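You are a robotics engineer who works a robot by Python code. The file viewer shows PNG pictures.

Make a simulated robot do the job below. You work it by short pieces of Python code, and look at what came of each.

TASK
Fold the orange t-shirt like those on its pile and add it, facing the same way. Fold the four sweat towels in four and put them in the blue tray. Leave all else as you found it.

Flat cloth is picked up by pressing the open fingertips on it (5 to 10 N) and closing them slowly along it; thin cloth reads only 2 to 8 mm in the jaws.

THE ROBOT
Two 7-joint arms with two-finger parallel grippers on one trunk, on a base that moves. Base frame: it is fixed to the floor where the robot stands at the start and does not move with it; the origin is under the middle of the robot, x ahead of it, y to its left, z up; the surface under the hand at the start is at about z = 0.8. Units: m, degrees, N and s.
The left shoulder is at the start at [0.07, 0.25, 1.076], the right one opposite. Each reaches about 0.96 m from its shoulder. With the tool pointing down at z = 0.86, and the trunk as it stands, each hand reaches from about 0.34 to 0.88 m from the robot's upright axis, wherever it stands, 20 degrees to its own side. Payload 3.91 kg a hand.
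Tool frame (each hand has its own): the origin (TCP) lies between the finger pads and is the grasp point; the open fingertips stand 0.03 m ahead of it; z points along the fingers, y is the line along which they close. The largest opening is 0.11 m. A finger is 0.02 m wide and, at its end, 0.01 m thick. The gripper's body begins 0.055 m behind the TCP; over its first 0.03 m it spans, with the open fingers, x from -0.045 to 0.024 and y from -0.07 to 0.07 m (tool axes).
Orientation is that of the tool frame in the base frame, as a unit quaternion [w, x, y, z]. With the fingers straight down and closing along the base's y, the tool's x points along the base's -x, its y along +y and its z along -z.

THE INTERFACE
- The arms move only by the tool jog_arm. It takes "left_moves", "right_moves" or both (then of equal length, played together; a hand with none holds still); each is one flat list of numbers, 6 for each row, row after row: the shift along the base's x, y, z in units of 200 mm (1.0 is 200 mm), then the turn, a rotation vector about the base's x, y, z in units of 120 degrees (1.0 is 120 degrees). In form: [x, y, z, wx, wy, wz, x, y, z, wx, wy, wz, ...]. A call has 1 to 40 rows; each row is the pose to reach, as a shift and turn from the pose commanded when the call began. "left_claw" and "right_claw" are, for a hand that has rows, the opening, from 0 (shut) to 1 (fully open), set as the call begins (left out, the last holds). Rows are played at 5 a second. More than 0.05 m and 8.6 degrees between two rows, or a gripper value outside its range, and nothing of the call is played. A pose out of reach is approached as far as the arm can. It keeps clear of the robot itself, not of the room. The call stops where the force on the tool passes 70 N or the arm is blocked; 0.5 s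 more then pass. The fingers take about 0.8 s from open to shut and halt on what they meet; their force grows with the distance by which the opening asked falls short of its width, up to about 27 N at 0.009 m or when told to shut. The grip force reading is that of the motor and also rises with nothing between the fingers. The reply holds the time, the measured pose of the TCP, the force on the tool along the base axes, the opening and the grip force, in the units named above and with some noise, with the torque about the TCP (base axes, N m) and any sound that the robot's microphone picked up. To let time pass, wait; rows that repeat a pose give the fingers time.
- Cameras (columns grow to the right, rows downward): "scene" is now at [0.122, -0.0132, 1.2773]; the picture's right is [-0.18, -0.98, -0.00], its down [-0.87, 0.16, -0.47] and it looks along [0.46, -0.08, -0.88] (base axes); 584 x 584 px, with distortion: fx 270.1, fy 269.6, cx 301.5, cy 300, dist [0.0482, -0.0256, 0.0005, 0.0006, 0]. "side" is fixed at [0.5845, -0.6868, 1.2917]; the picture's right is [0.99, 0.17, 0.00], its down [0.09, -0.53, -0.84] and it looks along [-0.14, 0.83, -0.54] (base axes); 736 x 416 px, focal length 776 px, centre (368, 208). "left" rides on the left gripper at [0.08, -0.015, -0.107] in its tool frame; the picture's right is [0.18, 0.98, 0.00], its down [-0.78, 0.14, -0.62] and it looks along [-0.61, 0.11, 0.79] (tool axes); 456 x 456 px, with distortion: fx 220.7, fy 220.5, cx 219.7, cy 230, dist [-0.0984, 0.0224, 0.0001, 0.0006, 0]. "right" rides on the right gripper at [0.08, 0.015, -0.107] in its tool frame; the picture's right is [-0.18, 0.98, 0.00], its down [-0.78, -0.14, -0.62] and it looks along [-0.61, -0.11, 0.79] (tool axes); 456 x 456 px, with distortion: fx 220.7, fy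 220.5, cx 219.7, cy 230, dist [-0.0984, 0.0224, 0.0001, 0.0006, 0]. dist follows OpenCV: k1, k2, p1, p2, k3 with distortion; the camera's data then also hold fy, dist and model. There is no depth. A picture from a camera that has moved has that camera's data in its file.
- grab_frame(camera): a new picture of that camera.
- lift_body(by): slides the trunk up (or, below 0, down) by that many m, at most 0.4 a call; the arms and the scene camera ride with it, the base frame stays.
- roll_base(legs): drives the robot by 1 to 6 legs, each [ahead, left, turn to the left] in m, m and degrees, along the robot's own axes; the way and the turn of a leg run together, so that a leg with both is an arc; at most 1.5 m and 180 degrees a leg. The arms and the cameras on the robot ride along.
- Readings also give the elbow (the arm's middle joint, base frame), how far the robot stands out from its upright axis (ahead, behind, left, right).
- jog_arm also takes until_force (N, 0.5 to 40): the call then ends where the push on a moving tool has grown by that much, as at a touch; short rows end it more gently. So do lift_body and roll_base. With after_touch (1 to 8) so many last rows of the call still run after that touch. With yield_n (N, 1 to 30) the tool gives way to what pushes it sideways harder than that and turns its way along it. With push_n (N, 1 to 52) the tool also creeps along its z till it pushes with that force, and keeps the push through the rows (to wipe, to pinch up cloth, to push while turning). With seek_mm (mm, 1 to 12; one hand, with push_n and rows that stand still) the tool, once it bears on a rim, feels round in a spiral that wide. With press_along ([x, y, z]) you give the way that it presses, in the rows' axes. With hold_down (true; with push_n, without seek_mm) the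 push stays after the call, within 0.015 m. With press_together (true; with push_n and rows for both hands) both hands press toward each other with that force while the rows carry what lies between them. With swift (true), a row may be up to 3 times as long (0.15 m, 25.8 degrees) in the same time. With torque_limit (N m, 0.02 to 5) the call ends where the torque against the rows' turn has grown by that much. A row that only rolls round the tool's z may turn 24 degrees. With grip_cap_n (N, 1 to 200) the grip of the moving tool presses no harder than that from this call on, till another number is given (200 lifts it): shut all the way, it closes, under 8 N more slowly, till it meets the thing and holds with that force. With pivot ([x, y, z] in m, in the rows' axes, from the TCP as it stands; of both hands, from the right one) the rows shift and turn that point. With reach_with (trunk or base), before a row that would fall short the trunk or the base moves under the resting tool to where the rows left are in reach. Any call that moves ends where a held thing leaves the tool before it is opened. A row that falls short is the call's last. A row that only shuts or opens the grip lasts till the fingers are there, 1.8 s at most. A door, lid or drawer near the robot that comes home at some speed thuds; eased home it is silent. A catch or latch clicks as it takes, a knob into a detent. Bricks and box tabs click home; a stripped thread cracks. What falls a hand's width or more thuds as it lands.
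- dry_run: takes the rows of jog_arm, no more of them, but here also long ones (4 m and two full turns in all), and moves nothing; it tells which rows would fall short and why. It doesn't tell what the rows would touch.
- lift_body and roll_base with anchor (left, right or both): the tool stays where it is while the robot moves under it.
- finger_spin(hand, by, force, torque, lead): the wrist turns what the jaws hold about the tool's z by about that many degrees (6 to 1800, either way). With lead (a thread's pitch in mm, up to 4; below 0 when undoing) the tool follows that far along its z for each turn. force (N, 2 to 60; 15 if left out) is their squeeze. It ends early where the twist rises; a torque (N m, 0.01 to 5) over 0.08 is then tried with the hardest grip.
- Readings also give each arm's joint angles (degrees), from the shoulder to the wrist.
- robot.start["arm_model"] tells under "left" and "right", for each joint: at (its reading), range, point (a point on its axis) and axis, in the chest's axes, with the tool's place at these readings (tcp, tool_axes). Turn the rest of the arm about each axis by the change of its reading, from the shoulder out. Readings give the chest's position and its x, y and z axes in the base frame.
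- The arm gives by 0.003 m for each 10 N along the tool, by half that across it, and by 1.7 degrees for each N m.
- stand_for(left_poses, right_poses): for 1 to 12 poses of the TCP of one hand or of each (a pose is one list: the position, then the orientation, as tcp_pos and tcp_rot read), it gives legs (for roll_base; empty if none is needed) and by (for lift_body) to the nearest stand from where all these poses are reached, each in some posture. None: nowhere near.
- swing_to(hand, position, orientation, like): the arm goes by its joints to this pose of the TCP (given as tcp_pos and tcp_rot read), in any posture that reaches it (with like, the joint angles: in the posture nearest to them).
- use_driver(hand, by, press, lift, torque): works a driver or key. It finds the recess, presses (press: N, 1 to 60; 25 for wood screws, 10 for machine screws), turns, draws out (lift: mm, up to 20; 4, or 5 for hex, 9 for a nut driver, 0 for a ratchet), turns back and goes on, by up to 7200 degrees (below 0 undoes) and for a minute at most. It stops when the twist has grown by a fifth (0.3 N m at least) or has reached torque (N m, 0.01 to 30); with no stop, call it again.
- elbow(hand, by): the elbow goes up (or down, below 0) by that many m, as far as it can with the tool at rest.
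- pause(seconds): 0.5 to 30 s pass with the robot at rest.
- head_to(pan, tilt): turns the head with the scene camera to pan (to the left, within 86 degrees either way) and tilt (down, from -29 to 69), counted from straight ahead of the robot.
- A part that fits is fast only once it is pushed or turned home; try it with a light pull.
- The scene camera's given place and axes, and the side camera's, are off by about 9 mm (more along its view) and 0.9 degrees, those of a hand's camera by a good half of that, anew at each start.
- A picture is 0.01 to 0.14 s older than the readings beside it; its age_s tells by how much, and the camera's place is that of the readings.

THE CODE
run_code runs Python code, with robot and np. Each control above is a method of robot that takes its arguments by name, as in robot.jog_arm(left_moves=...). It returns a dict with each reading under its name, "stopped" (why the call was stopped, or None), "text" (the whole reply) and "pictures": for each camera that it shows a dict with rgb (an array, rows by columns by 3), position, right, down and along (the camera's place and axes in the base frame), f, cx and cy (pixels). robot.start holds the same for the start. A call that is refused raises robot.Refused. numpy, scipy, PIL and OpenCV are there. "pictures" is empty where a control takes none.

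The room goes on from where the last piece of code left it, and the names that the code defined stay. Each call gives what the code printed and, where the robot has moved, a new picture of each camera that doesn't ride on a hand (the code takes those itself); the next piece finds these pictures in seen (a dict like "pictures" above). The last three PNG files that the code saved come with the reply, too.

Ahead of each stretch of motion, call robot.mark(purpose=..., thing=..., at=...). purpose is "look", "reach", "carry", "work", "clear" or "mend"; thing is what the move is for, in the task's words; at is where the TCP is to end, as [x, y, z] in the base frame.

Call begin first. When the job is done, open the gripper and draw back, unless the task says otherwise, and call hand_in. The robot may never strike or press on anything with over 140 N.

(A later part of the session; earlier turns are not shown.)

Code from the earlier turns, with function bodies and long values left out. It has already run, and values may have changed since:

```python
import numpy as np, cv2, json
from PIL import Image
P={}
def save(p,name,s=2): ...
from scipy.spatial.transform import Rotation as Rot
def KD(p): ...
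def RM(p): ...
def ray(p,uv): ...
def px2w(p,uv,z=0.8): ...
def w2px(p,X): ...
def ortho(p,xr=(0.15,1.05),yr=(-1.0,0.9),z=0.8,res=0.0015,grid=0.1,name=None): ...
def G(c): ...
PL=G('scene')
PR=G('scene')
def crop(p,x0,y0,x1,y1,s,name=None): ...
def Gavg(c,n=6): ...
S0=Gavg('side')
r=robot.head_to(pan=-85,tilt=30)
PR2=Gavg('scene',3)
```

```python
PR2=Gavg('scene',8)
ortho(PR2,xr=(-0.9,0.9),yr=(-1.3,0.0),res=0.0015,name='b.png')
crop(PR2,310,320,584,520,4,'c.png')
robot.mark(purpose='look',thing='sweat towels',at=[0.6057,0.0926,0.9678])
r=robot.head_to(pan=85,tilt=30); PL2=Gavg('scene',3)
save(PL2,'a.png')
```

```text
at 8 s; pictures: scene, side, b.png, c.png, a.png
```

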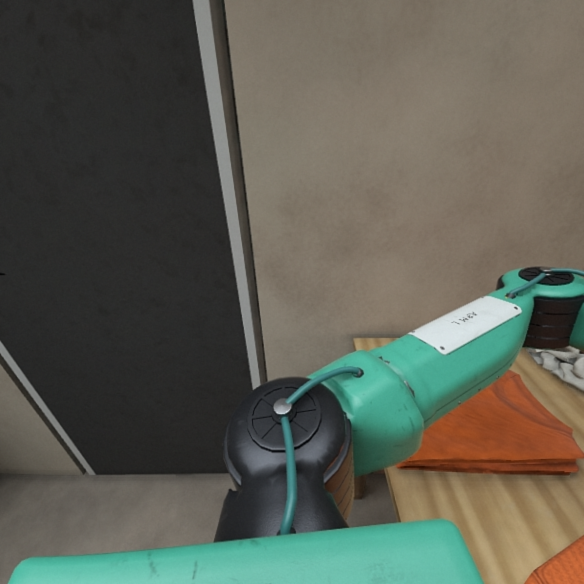

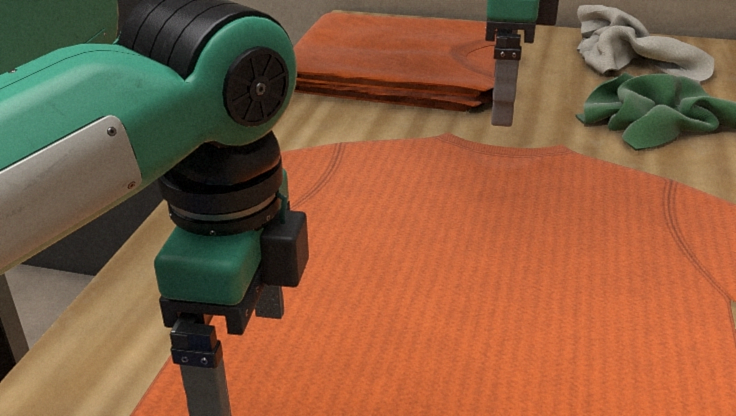

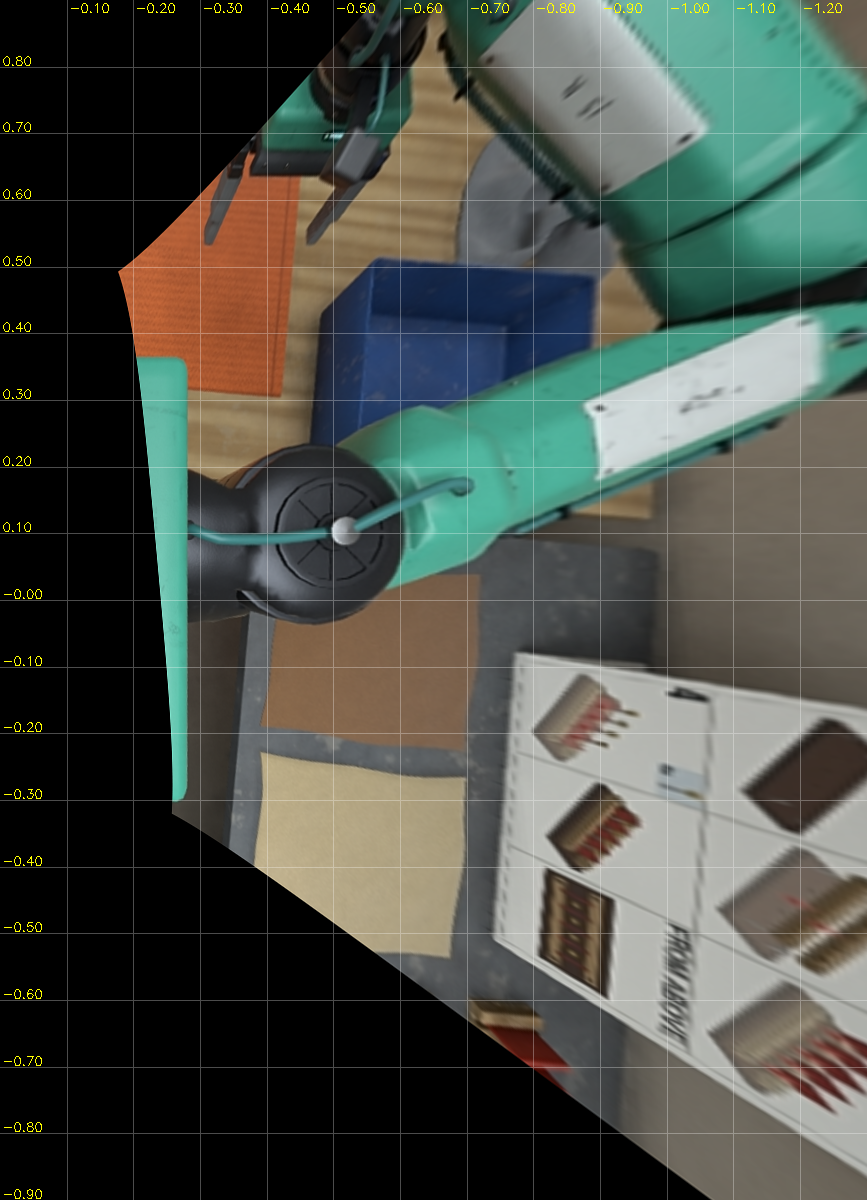

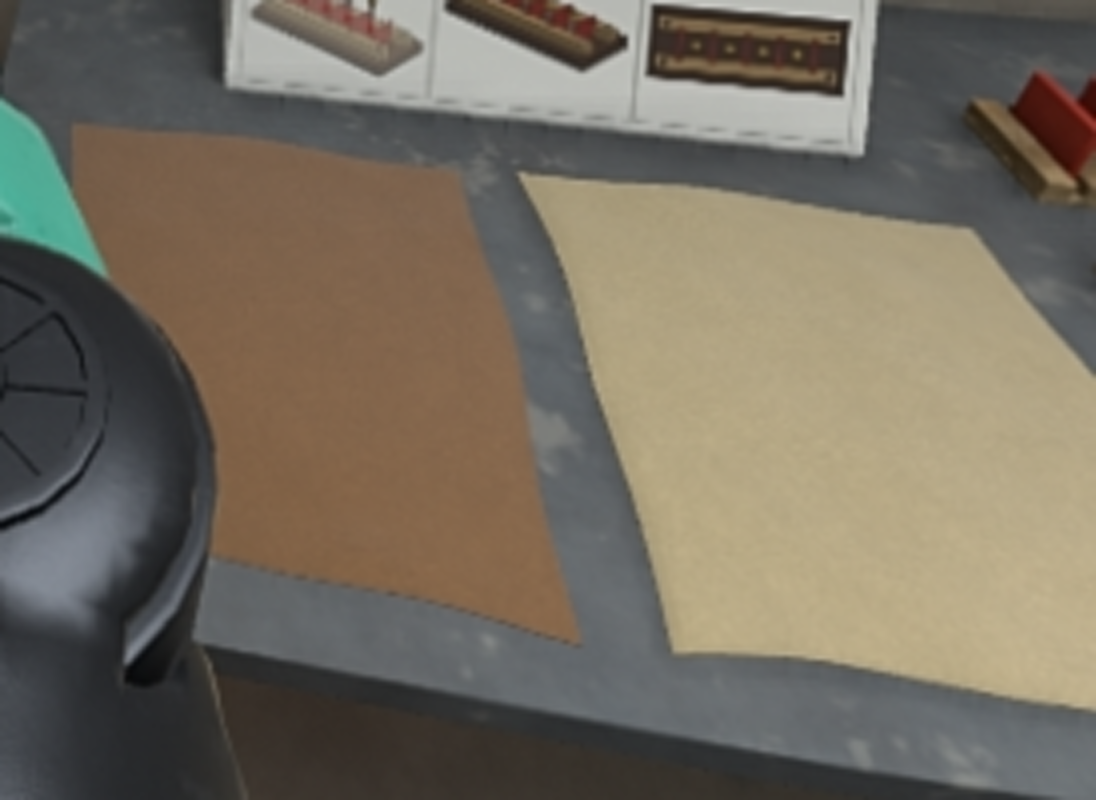

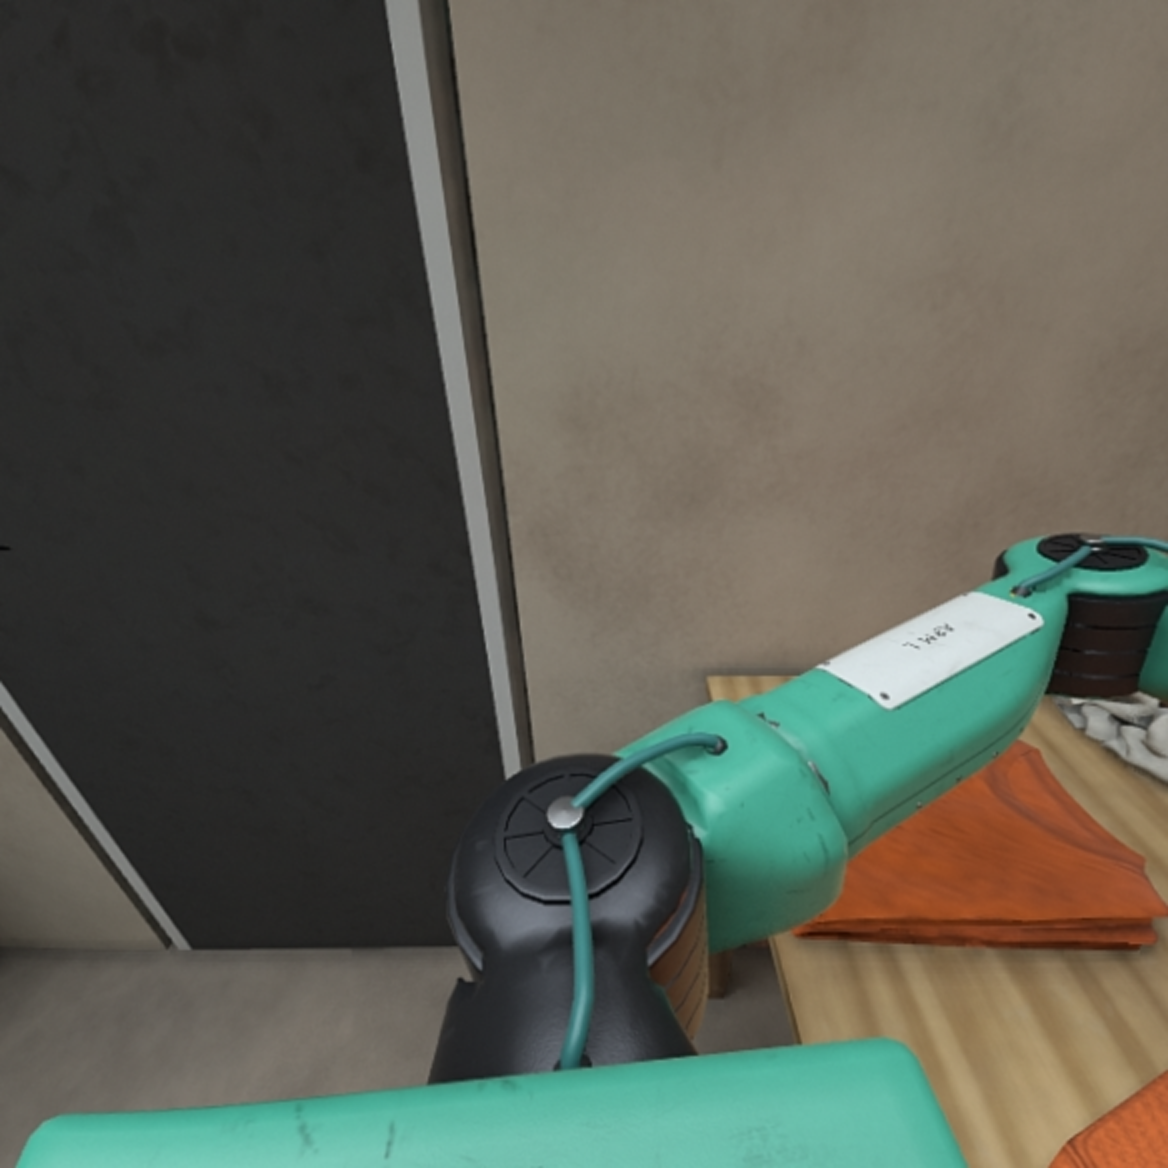

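```python
robot.mark(purpose='look',thing='orange t-shirt',at=[0.6057,0.0926,0.9678])
r=robot.head_to(pan=-3,tilt=52); R0=r
C0=Gavg('scene',8); L0=Gavg('left',6); Rr0=Gavg('right',6); S0=Gavg('side',6)
print({k:v for k,v in C0.items() if k!='rgb'})
crop(C0,0,130,300,460,4,'a.png'); crop(C0,284,130,584,460,4,'b.png'); save(S0,'c.png',2)
```

```text
{'position': array([ 0.1353, -0.0049,  1.2904]), 'right': array([-5.080e-02, -9.987e-01, -4.000e-04]), 'down': array([-0.7878,  0.0403, -0.6146]), 'along': array([ 0.6138, -0.0309, -0.7888]), 'f': 270.1, 'cx': 301.5, 'cy': 300.0, 'fy': 269.6, 'dist': array([ 0.0482, -0.0256,  0.0005,  0.0006,  0.    ]), 'model': 'radial', 'age_s': 0.129}
at 10 s; pictures: scene, side, a.png, b.png, c.png
```

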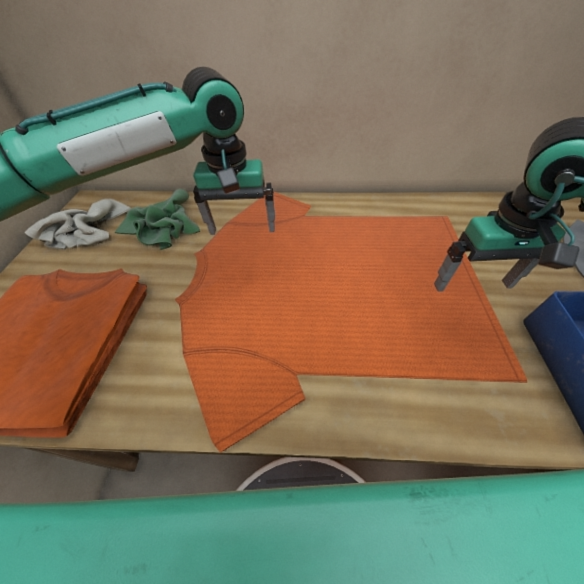

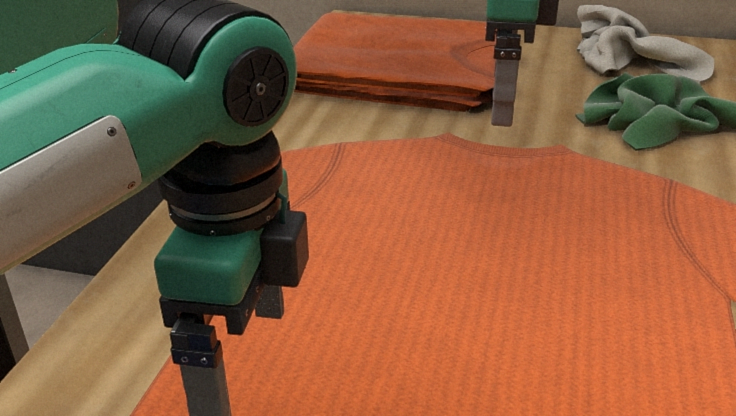

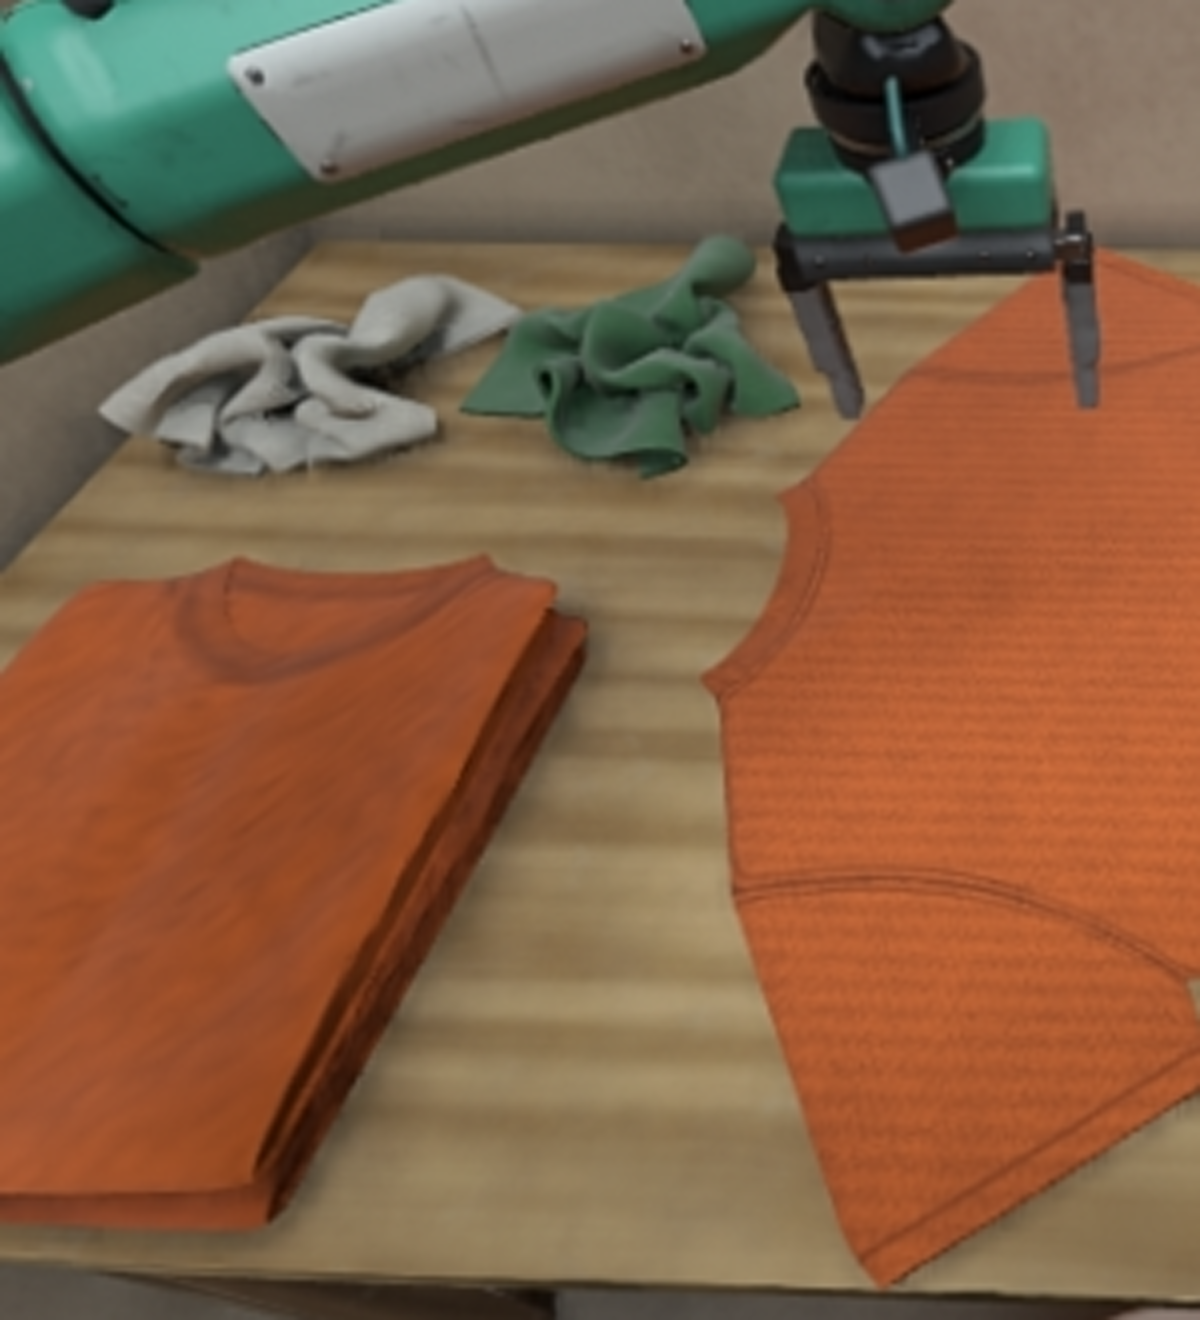

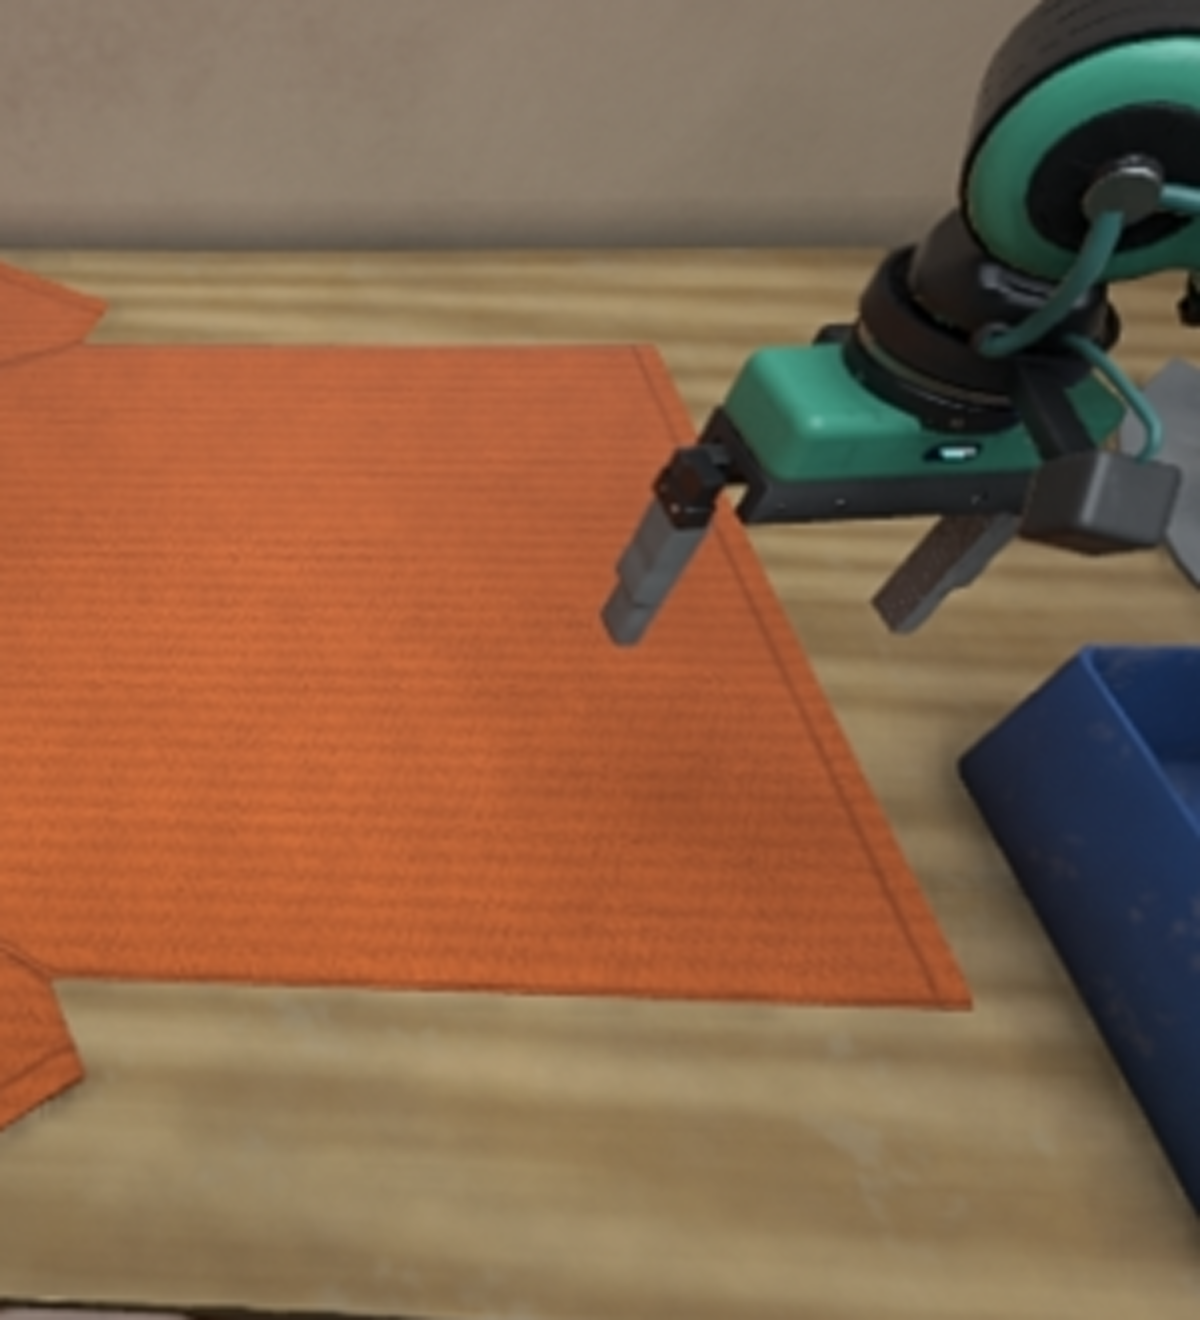

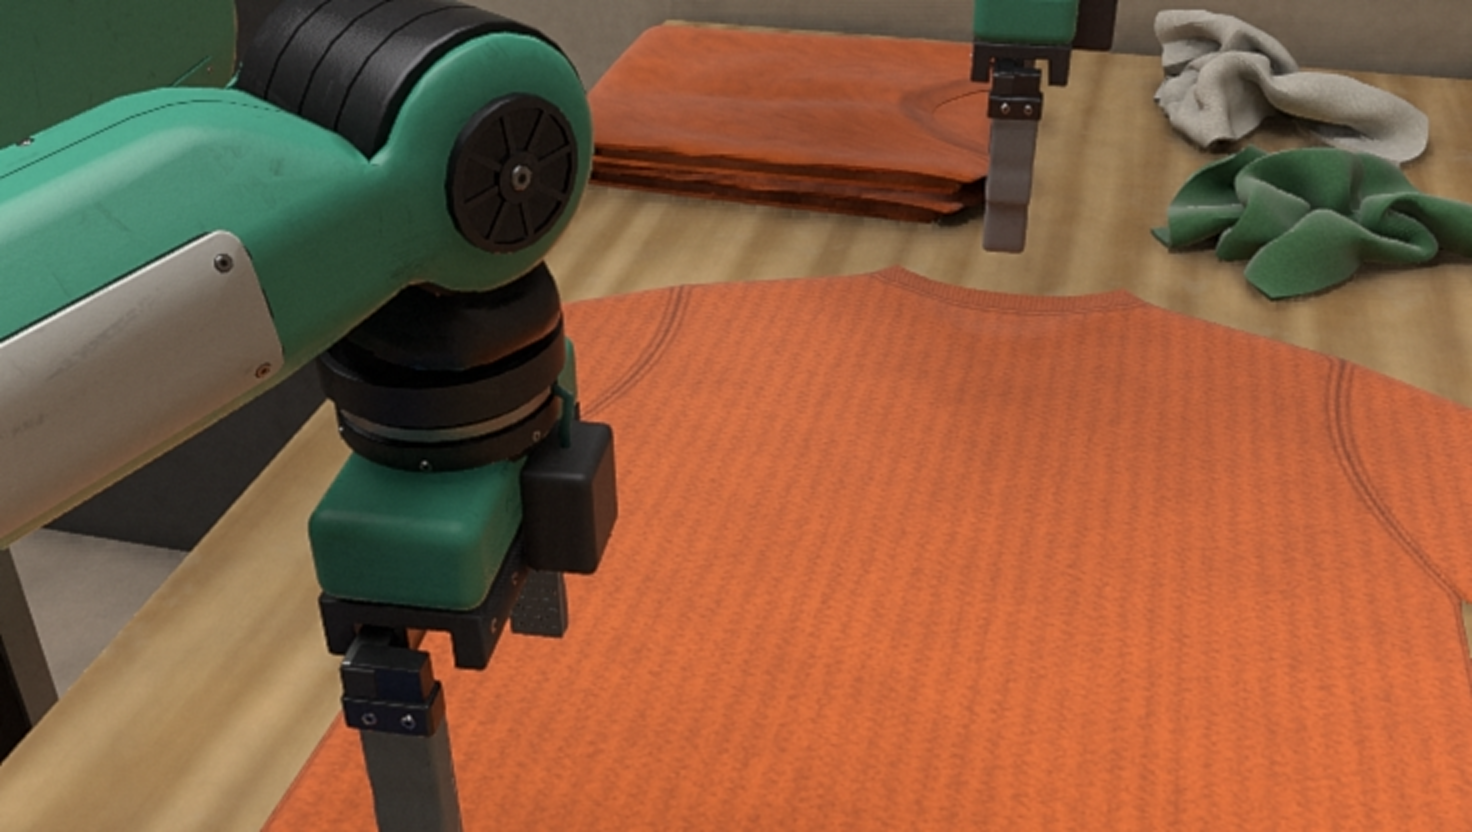

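```python
from scipy.optimize import least_squares
def o(u,v,s=2,off=(0,0)): return (off[0]+(u+0.5)/s-0.5, off[1]+(v+0.5)/s-0.5)
a=lambda u,v:o(u,v,4,(0,130)); b=lambda u,v:o(u,v,4,(284,130))
obs=[]
def add(cam,p,d):
    for k,v in d.items(): obs.append((cam,p,k,v))
add('scene',C0,dict(ncol=a(701,680),fcol=a(777,497),nsh=a(733,892),fsh=a(908,374),nco=a(884,1290),fco=a(1103,249),nap=b(52,979),nci=b(84,1078),fap=b(86,344),fci=b(108,305),nhem=b(973,1010),fhem=b(655,346),g1=a(459,411),g2=a(802,405),tb=b(958,768),tt=b(1085,648),pc1=a(240,557),pc2=a(485,553),ptr=a(553,583),pnr=a(251,1183),pnb=a(268,1225),LfA=a(851,414),LfB=a(1087,403),RfA=b(624,632),RfB=b(894,616)))
add('side',S0,dict(ncol=o(897,265),fcol=o(1126,289),nsh=o(682,285),fsh=o(1343,358),fap=o(1461,601),g2=o(1273,298),ptr=o(962,186),LfB=o(1003,248),RfA=o(538,633)))
add('scene',P['scene'],dict(nhem=o(980,599),fhem=o(836,288),nap=o(556,639),nci=o(575,682),nco=o(424,794),nsh=o(318,626),ncol=o(280,519),fcol=o(304,416),fci=o(546,286),fap=o(537,311),tb=o(978,488),tt=o(1037,421),pc2=o(145,464),ptr=o(187,476),pnb=o(107,808)))
add('scene',PL,dict(ncol=o(707,598),fcol=o(782,538),nsh=o(669,691),nco=o(631,901),nci=o(837,959),nap=o(846,896),fci=o(1101,574),g1=o(684,444),g2=o(815,504),pc1=o(587,462),pc2=o(663,503),ptr=o(679,529),pnr=o(481,674),pnb=o(475,689)))
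add('scene',PR,dict(nhem=o(704,636),nap=o(361,899),nci=o(402,931),fci=o(206,545),fap=o(202,569),nsh=o(33,1078),tb=o(657,555),tt=o(661,498)))
add('scene',PR2,dict(nhem=o(392,882),tb=o(305,821),tt=o(283,762)))
add('left',P['left'],dict(ncol=o(744,255),fsh=o(490,549),pc2=o(852,428)))
add('right',P['right'],dict(nhem=o(193,44),tb=o(195,340),tt=o(102,428)))
def qR(q): return Rot.from_quat([q[1],q[2],q[3],q[0]])
fix={}
for h,H in (('left','L'),('right','R')):
    p=np.array(R0[h+'_tcp_pos']);Rq=qR(R0[h+'_tcp_rot'])
    fix[H+'fA']=p+Rq.apply([0,0.06,0.03]); fix[H+'fB']=p+Rq.apply([0,-0.06,0.03])
names=sorted({k for _,_,k,_ in obs}); free3={'tt','pc1','pc2','ptr','pnr','g1','g2','pnb'}
cams=['scene','side','left','right']
def corr(p,e):
    q=dict(p); M=RM(p); q['position']=np.array(p['position'])+e[:3]@M
    M2=Rot.from_rotvec(e[3:]).as_matrix()@M; q['right'],q['down'],q['along']=M2; return q
X0=[]
for n in names:
    c,p,k,v=[x for x in obs if x[2]==n][0]; X0.append(fix[n] if n in fix else px2w(p,[v],0.8)[0])
def res(x):
    E=x[:24].reshape(4,6); zt=x[24]; X=x[25:].reshape(-1,3); r=[]
    for c,p,k,v in obs:
        r+=list((w2px(corr(p,E[cams.index(c)]),X[names.index(k)])[0]-v)/(1.5 if k in fix else 0.7))
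    for i,c in enumerate(cams):
        f=1 if i<2 else 0.6; r+=list(E[i,:3]/(0.006*f))+list(E[i,3:]/(np.radians(0.55)*f))
    for i,n in enumerate(names):
        if n in fix: r+=list((X[i]-fix[n])/0.003)
        elif n not in free3: r.append((X[i,2]-zt)/0.001)
    return np.array(r)
sol=least_squares(res,np.r_[np.zeros(24),0.8,np.ravel(X0)],loss='soft_l1',x_scale=0.01)
E=sol.x[:24].reshape(4,6); print('zt',sol.x[24]); print(np.c_[E[:,:3]*1000,np.degrees(E[:,3:])].round(2))
XP={n:sol.x[25:].reshape(-1,3)[i] for i,n in enumerate(names)}
for n in names: print(n,XP[n].round(4))
rr=res(sol.x)[:2*len(obs)].reshape(-1,2); print('rms',rr.std()); print([(obs[i][0],obs[i][2],rr[i].round(1)) for i in range(len(obs)) if abs(rr[i]).max()>2])
ERR={c:E[i] for i,c in enumerate(cams)}
def GC(c,n=4): return corr(Gavg(c,n),ERR[c])
```

```text
zt 0.8027061263178419
[[ 8.76 -3.2   2.08  0.22  0.72 -0.53]
 [ 1.03  2.09  0.36  0.27 -0.05 -0.74]
 [-0.12 -9.39 -1.97 -0.16 -0.08  0.08]
 [-4.5   0.21  2.08 -0.01  0.08  0.13]]
LfA [0.6038 0.1527 0.936 ]
LfB [0.6026 0.0318 0.9355]
RfA [ 0.4401 -0.2683  0.9154]
RfB [ 0.441  -0.3878  0.9154]
fap [ 0.8349 -0.0525  0.8026]
fci [ 0.8826 -0.0731  0.8028]
fco [0.9706 0.038  0.8027]
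fcol [0.6896 0.2501 0.8029]
fhem [ 0.7966 -0.4646  0.8027]
fsh [0.8164 0.1794 0.8025]
g1 [0.7626 0.4687 0.8232]
g2 [0.7837 0.2513 0.803 ]
nap [ 0.339  -0.0073  0.8026]
nci [ 0.2937 -0.0198  0.8029]
nco [0.2201 0.1187 0.8027]
ncol [0.5372 0.2647 0.8025]
nhem [ 0.3054 -0.4185  0.8028]
nsh [0.3976 0.2157 0.8027]
pc1 [0.6537 0.5762 0.8003]
pc2 [0.6233 0.4024 0.8237]
pnb [0.2559 0.3625 0.8177]
pnr [0.266  0.3584 0.8398]
ptr [0.5773 0.3406 0.8399]
tb [ 0.4329 -0.4819  0.8029]
tt [ 0.4359 -0.4854  0.8937]
rms 0.9167635861439662
[('side', 'ptr', array([ 1.1, -9.2])), ('scene', 'nsh', array([-2.1, -0. ]))]
at 10 s; pictures: none, as the robot has not moved
```

```python
i1=ortho(corr(C0,ERR['scene']),xr=(0.2,0.7),yr=(0.25,0.75),z=0.838,res=0.001,grid=0.05)
i2=ortho(corr(PL,ERR['scene']),xr=(0.2,0.7),yr=(0.25,0.75),z=0.838,res=0.001,grid=0.05)
i3=ortho(corr(S0,ERR['side']),xr=(0.2,0.7),yr=(0.25,0.75),z=0.838,res=0.001,grid=0.05)
Image.fromarray(np.hstack([i1,i2,i3])).save('a.png')
ortho(corr(C0,ERR['scene']),xr=(0.15,1.05),yr=(-0.65,0.75),z=0.802,res=0.001,name='b.png')
def Rtool(yaw=0,tilt=None):
    R=Rot.from_euler('z',yaw,degrees=True)*qR([0,0,1,0])
    if tilt is not None: R=Rot.from_rotvec(np.radians(tilt))*R
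    return R
def Rq(R): q=R.as_quat(); return [float(q[3]),float(q[0]),float(q[1]),float(q[2])]
def pose(p,R): return [float(x) for x in p]+Rq(R)
for yw in (0,90,-90):
    for nm,pl,pr in (('far',[0.91,-0.02,0.83],[0.78,-0.44,0.83]),('near',[0.27,0.05,0.83],[0.32,-0.40,0.83])):
        try:
            r=robot.stand_for(left_poses=[pose(pl,Rtool(yw))],right_poses=[pose(pr,Rtool(yw))]); print(yw,nm,r['text'])
        except Exception as e: print(e)
```

```text
0 far legs: [[0.225, 0.0, 0.0], [0.0, 0.0, -15.0]]
by: 0.0
0 near legs: []
by: 0.0
90 far legs: [[0.225, 0.0, 0.0], [0.0, 0.0, -15.0]]
by: 0.0
90 near legs: []
by: 0.0
-90 far legs: [[0.225, 0.0, 0.0], [0.0, 0.0, -15.0]]
by: 0.0
-90 near legs: []
by: 0.0
at 10 s; pictures: scene, side, a.png, b.png
```

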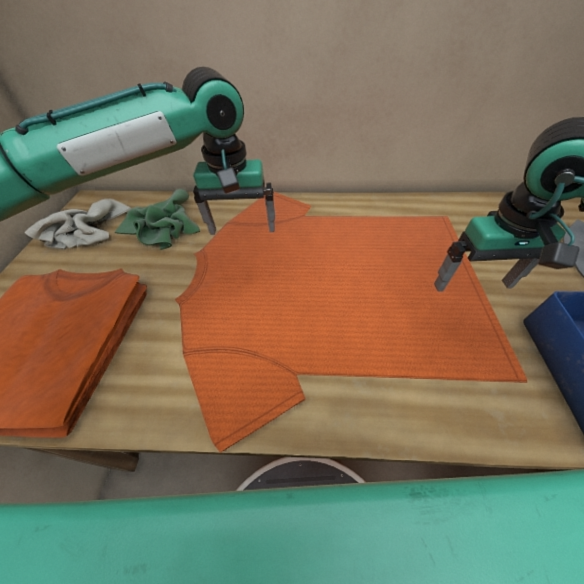

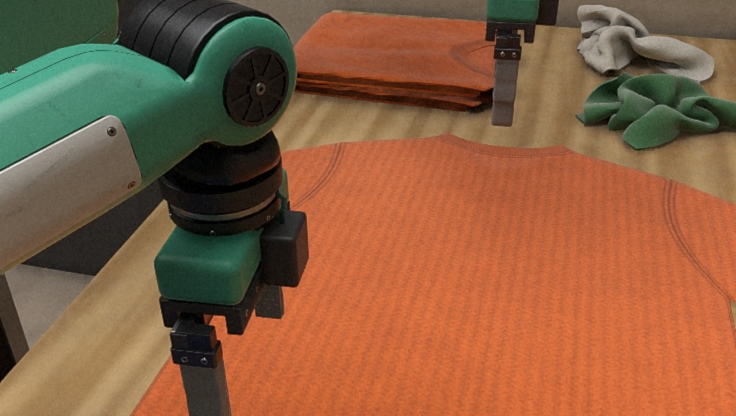

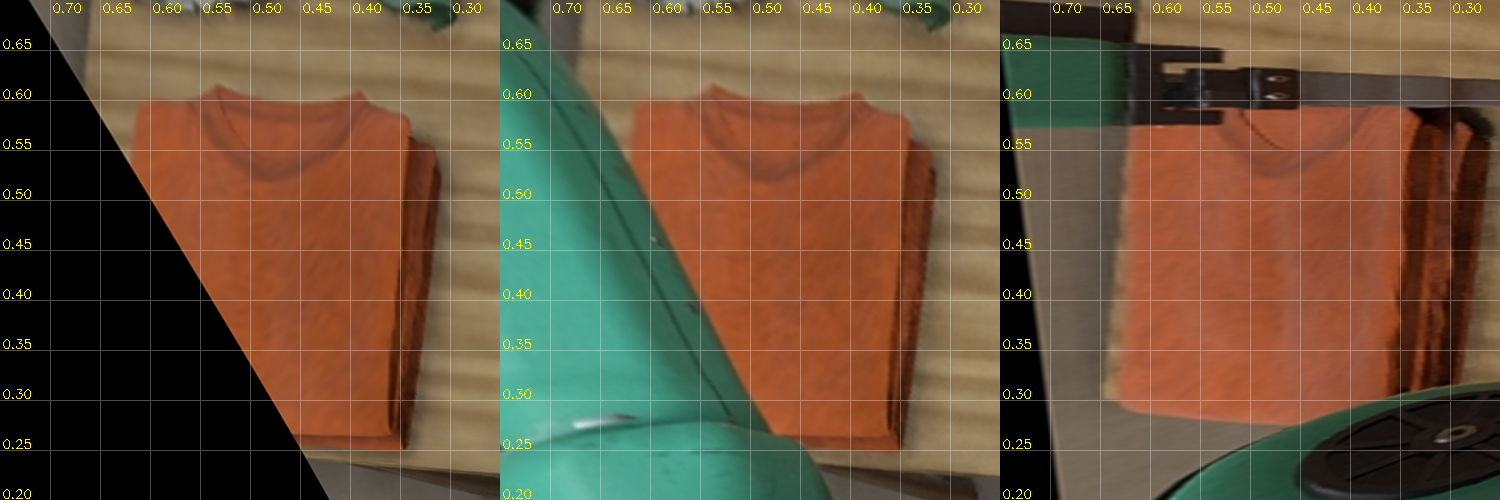

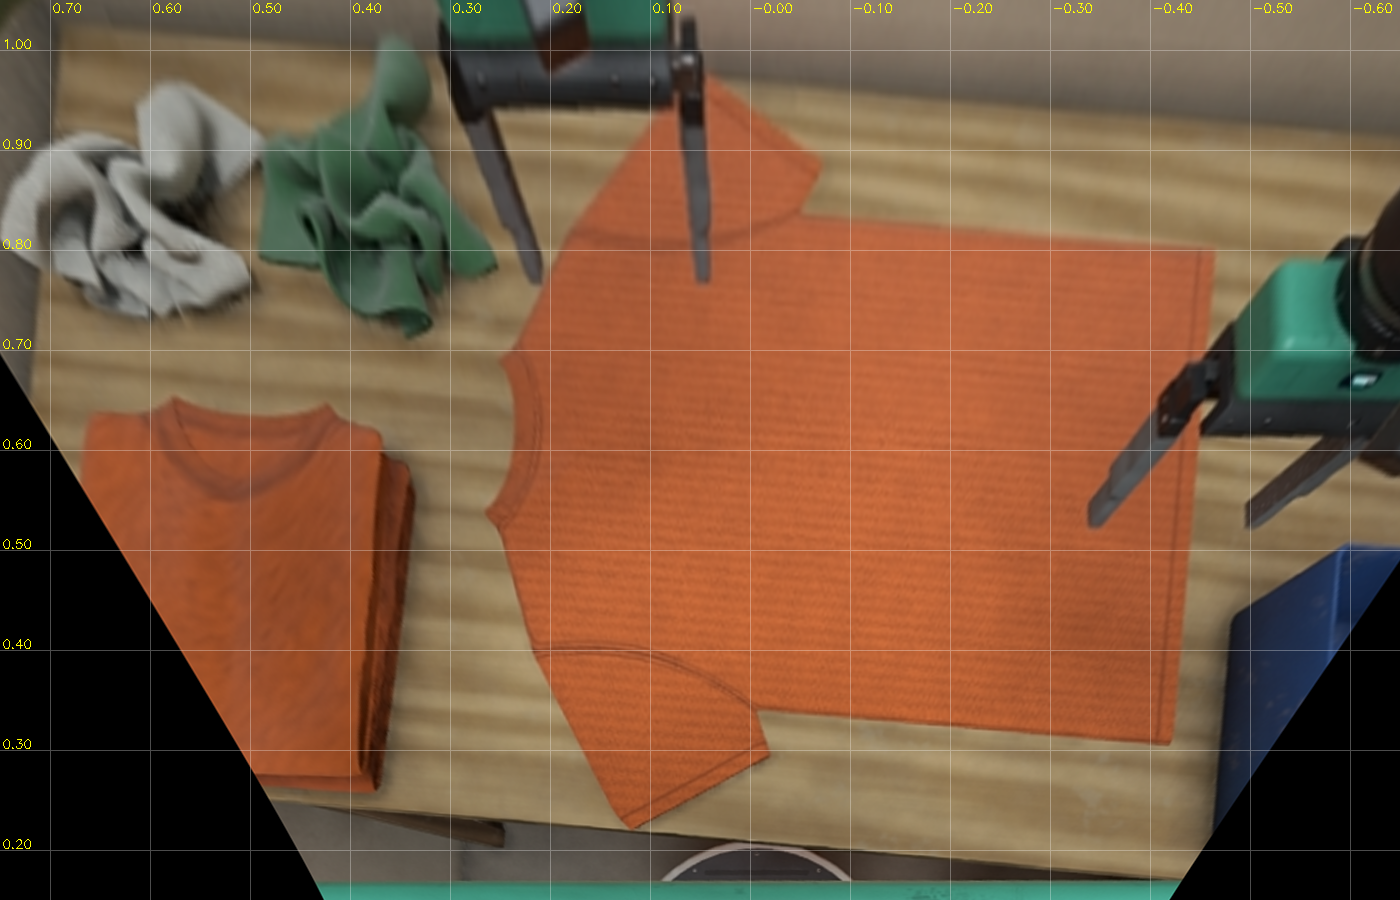

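```python
from scipy.interpolate import PchipInterpolator, CubicSpline
from scipy.spatial.transform import Slerp
ST={'r':R0}
def cur(h): r=ST['r']; return np.array(r[h+'_tcp_pos'],float), qR(r[h+'_tcp_rot'])
def brief(r):
    print('t',r.get('t'),'stopped:',r['stopped'], '| base',r.get('robot x, y, heading'),'chest',r.get('chest position'))
    for h in ('left','right'):
        R=qR(r[h+'_tcp_rot']); print(' ',h,r[h+'_tcp_pos'],'z',R.apply([0,0,1]).round(2),'y',R.apply([0,1,0]).round(2),'F',r[h+'_ft_force'],'w',r[h+'_grip_width'],'gf',r[h+'_finger_force'],'q',r[h+'_joint angles'],'el',r[h+'_elbow'])
    known=('t:','left_','right_','trunk','robot x','stands','chest','head')
    ex=[l for l in r['text'].split('\n') if not l.startswith(known)]
    if ex: print('  ',ex)
def rows_of(h,poses):
    p0,Ra=cur(h); out=[]
    for p,R in poses: out+=list((np.array(p)-p0)/0.2)+list((R*Ra.inv()).as_rotvec(degrees=True)/120)
    return [float(x) for x in out]
def curve(h,keys,start=None):
    # smooth curve through keys [(p,R)], parameter 0..1 by key index
    ks=[start or cur(h)]+list(keys); u=np.linspace(0,1,len(ks))
    Pn=np.array([k[0] for k in ks],float); f=PchipInterpolator(u,Pn) if len(ks)>2 else (lambda x:Pn[0]+np.outer(x,Pn[1]-Pn[0]))
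    sl=Slerp(u,Rot.concatenate([k[1] for k in ks]))
    return lambda x:(f(np.atleast_1d(x)),sl(np.clip(np.atleast_1d(x),0,1)))
def sample(cs,v=0.04,w=7.5,nmin=2):
    x=np.linspace(0,1,801); d=np.zeros(800); ev={}
    for h,c in cs.items():
        p,R=c(x); d=np.maximum(d,np.maximum(np.linalg.norm(np.diff(p,axis=0),axis=1)/v,np.degrees((R[1:]*R[:-1].inv()).magnitude())/w))
    S=np.r_[0,np.cumsum(d+1e-9)]; n=max(nmin,int(np.ceil(S[-1]))+2)
    sp=np.ones(n); 
    if n>=4: sp[0]=sp[-1]=0.35; sp[1]=sp[-2]=0.75
    xs=np.interp(np.cumsum(sp)/sp.sum()*S[-1],S,x)
    out={}
    for h,c in cs.items(): p,R=c(xs); out[h]=[(p[i],R[i]) for i in range(n)]
    return out
def play(ps,dry=False,quiet=False,**kw):
    n=len(next(iter(ps.values())))
    if dry:
        k=int(np.ceil(n/40)); idx=list(range(n-1,-1,-k))[::-1]
        r=robot.dry_run(**{h+'_moves':rows_of(h,[ps[h][i] for i in idx]) for h in ps}); print('DRY',n,r['text']); return r
    for i in range(0,n,40):
        r=robot.jog_arm(**{h+'_moves':rows_of(h,ps[h][i:i+40]) for h in ps},**kw); ST['r']=r
        if r['stopped']: break
    if not quiet or r['stopped']: brief(r)
    return r
def go(L=None,R=None,v=0.04,w=7.5,dry=False,**kw):
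    cs={h:curve(h,k) for h,k in (('left',L),('right',R)) if k}
    return play(sample(cs,v,w),dry=dry,**kw)
# shirt frame
O=np.array([0.551,-0.4416,0]); U=np.array([0.089,0.996,0]); V=np.array([0.996,-0.089,0]); A0=-5.1
def W(s,t,z): return O+s*U+t*V+np.array([0,0,z])
print('left wall',px2w(corr(PL2,ERR['scene']),[(100,474),(220,473),(10,474)],0.0))
for yl in (A0+33,A0):
    go(L=[(W(0.487,-0.341,0.90),Rtool(yl)),(W(0.487,-0.341,0.832),Rtool(yl))],R=[(W(0.042,-0.234,0.88),Rtool(A0)),(W(0.042,-0.234,0.832),Rtool(A0))],dry=True)
```

```text
left wall [[-0.82657204  0.87803809  0.        ]
 [-0.27105351  0.82855943  0.        ]
 [-1.25700796  0.90979898  0.        ]]
DRY 13 left hand would fall short: row 10, 11, 12, 13 (row 10: joint 4 at its end (1 is at the shoulder); short by 0.028 m and 4.0 degrees; the last pose is in reach with the trunk moved by 0.1 m; with reach_with the robot looks for a place from which the rows are in reach)
DRY 13 left hand would fall short: row 10, 11, 12, 13 (row 10: joint 4 at its end (1 is at the shoulder); short by 0.024 m and 1.0 degrees; the last pose is in reach with the trunk moved by 0.1 m; with reach_with the robot looks for a place from which the rows are in reach)
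at 10 s; pictures: scene, side
```

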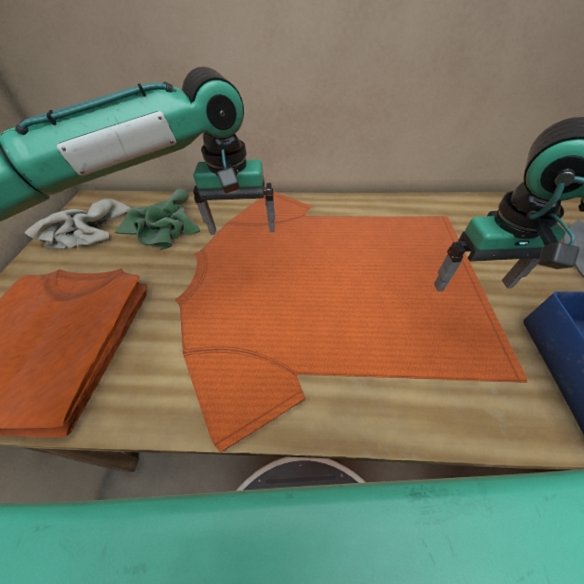

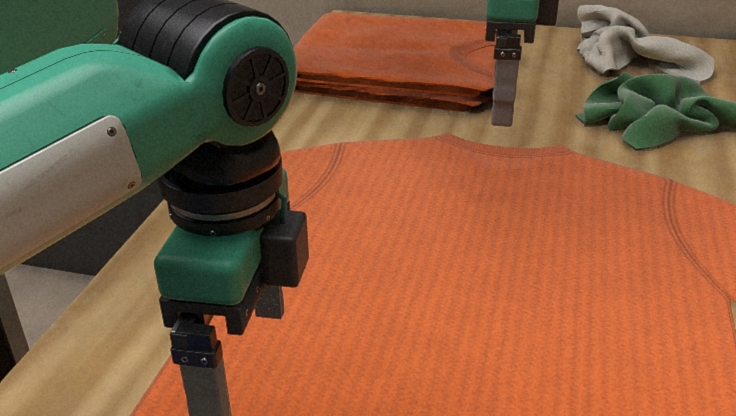

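```python
robot.mark(purpose='reach',thing='orange t-shirt, near sleeve and hem corner',at=[0.255,0.074,0.835])
r=robot.lift_body(by=0.13); ST['r']=r; brief(r)
def arc(s0,s1,tf,r0,r1,sgn,Ra,Rb,z0=0.832,z1=0.842,hk=0.75):
    # grip starts at t=tf+sgn*r0, ends at t=tf-sgn*r1
    sl=Slerp([0,1],Rot.concatenate([Ra,Rb]))
    def c(x):
        x=np.atleast_1d(x); th=np.pi*x; co=np.cos(th)
        lat=np.where(co>0,r0*co,r1*co); z=z0+(z1-z0)*x+hk*(r0+(r1-r0)*x)*np.sin(th)
        return np.array([W(s0+(s1-s0)*x[i],tf+sgn*lat[i],z[i]) for i in range(len(x))]), sl(x)
    return c
kL=[(W(0.487,-0.341,0.90),Rtool(A0+33)),(W(0.487,-0.341,0.832),Rtool(A0+33))]
kR=[(W(0.042,-0.234,0.88),Rtool(A0)),(W(0.042,-0.234,0.832),Rtool(A0))]
p1=sample({'left':curve('left',kL),'right':curve('right',kR)})
p2=sample({'left':arc(0.487,0.487,-0.14,0.201,0.185,-1,Rtool(A0+33),Rtool(A0-20,[0,15,0])),'right':arc(0.06,0.06,-0.14,0.094,0.078,-1,Rtool(A0),Rtool(A0,[0,30,0]))})
play({h:p1[h]+p2[h] for h in p1},dry=True)
```

```text
t 12.2 stopped: None | base [0.0001, -0.0006, -0.0] chest [0.0025, -0.0007, 1.2064]
  left [0.6064, 0.0926, 1.0974] z [-0.    0.01 -1.  ] y [-0.    1.    0.01] F [0.1, 0.0, -0.1] w 0.11 gf 0.1 q [95.6, 27.6, -85.6, 92.3, 95.0, -97.0, 65.4] el [0.432, 0.4171, 1.2419]
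  right [0.4401, -0.3269, 1.0732] z [-0.01  0.   -1.  ] y [-0.01  1.    0.  ] F [0.2, 0.2, 0.3] w 0.11 gf 0.1 q [91.0, 70.7, -81.0, 126.7, -83.2, 97.9, -123.9] el [0.221, -0.6209, 1.2109]
DRY 30 every row is in reach
at 12 s; pictures: scene, side
```

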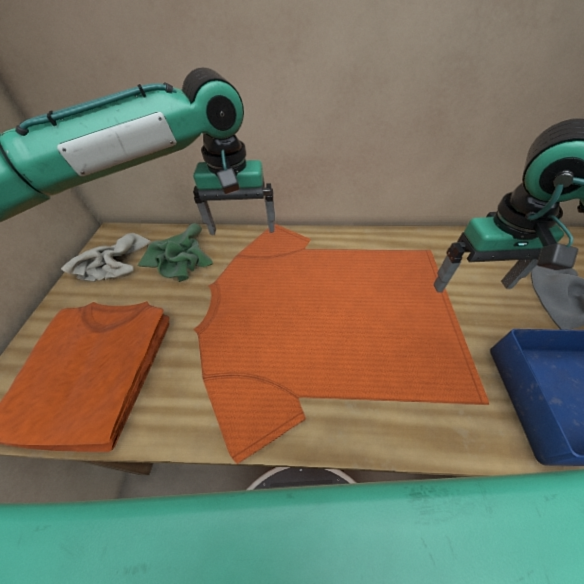

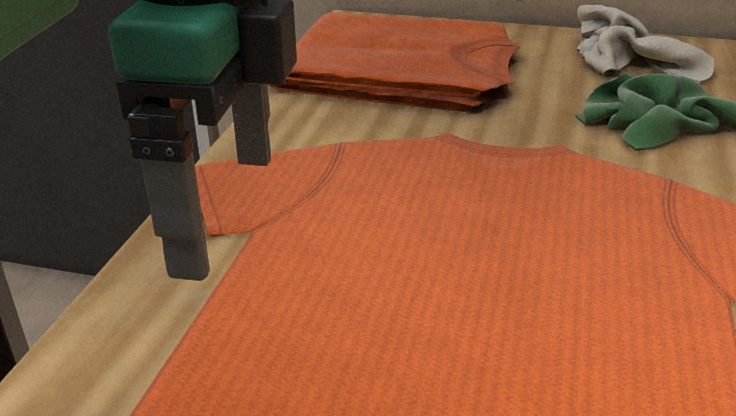

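```python
C1=GC('scene',8); S1=GC('side',6); R1pic=GC('right',6); L1pic=GC('left',6)
i1=ortho(C1,xr=(0.2,0.7),yr=(0.25,0.75),z=0.832,res=0.0008,grid=0.05)
i3=ortho(S1,xr=(0.2,0.7),yr=(0.25,0.75),z=0.832,res=0.0008,grid=0.05)
Image.fromarray(np.hstack([i1,i3])).save('a.png')
robot.mark(purpose='reach',thing='orange t-shirt, near sleeve and hem corner',at=list(W(0.487,-0.341,0.85)))
r=go(L=[(W(0.487,-0.31,0.92),Rtool(A0+30)),(W(0.487,-0.341,0.85),Rtool(A0+33))],R=[(W(0.05,-0.225,0.92),Rtool(A0)),(W(0.042,-0.234,0.85),Rtool(A0))],left_claw=0.46,right_claw=0.46)
Lp=GC('left');Rp=GC('right')
Image.fromarray(np.hstack([crop(Lp,0,0,456,456,1.6),crop(Rp,0,0,456,456,1.6)])).save('b.png')
crop(R1pic,0,0,456,456,2,'c.png')
```

```text
t 16.1 stopped: None | base [0.0001, -0.0006, -0.0] chest [0.0014, -0.0007, 1.2061]
  left [0.2533, 0.0738, 0.8505] z [-0.  0. -1.] y [-0.46  0.89  0.  ] F [0.2, 0.0, 0.0] w 0.0506 gf 0.0 q [69.2, 25.8, -109.2, 140.0, 56.4, -87.4, 145.8] el [0.4119, 0.4068, 1.069]
  right [0.3209, -0.3786, 0.8509] z [-0.  0. -1.] y [0.09 1.   0.  ] F [0.2, 0.1, -0.1] w 0.0506 gf 0.0 q [64.1, 86.4, -97.7, 136.2, -116.6, 68.7, -120.0] el [0.1089, -0.6479, 1.1829]
   ["left joints allow a turn about the tool's z of: [360.0, -50.0]", "right joints allow a turn about the tool's z of: [290.0, -50.0]"]
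at 16 s; pictures: scene, side, a.png, b.png, c.png
```

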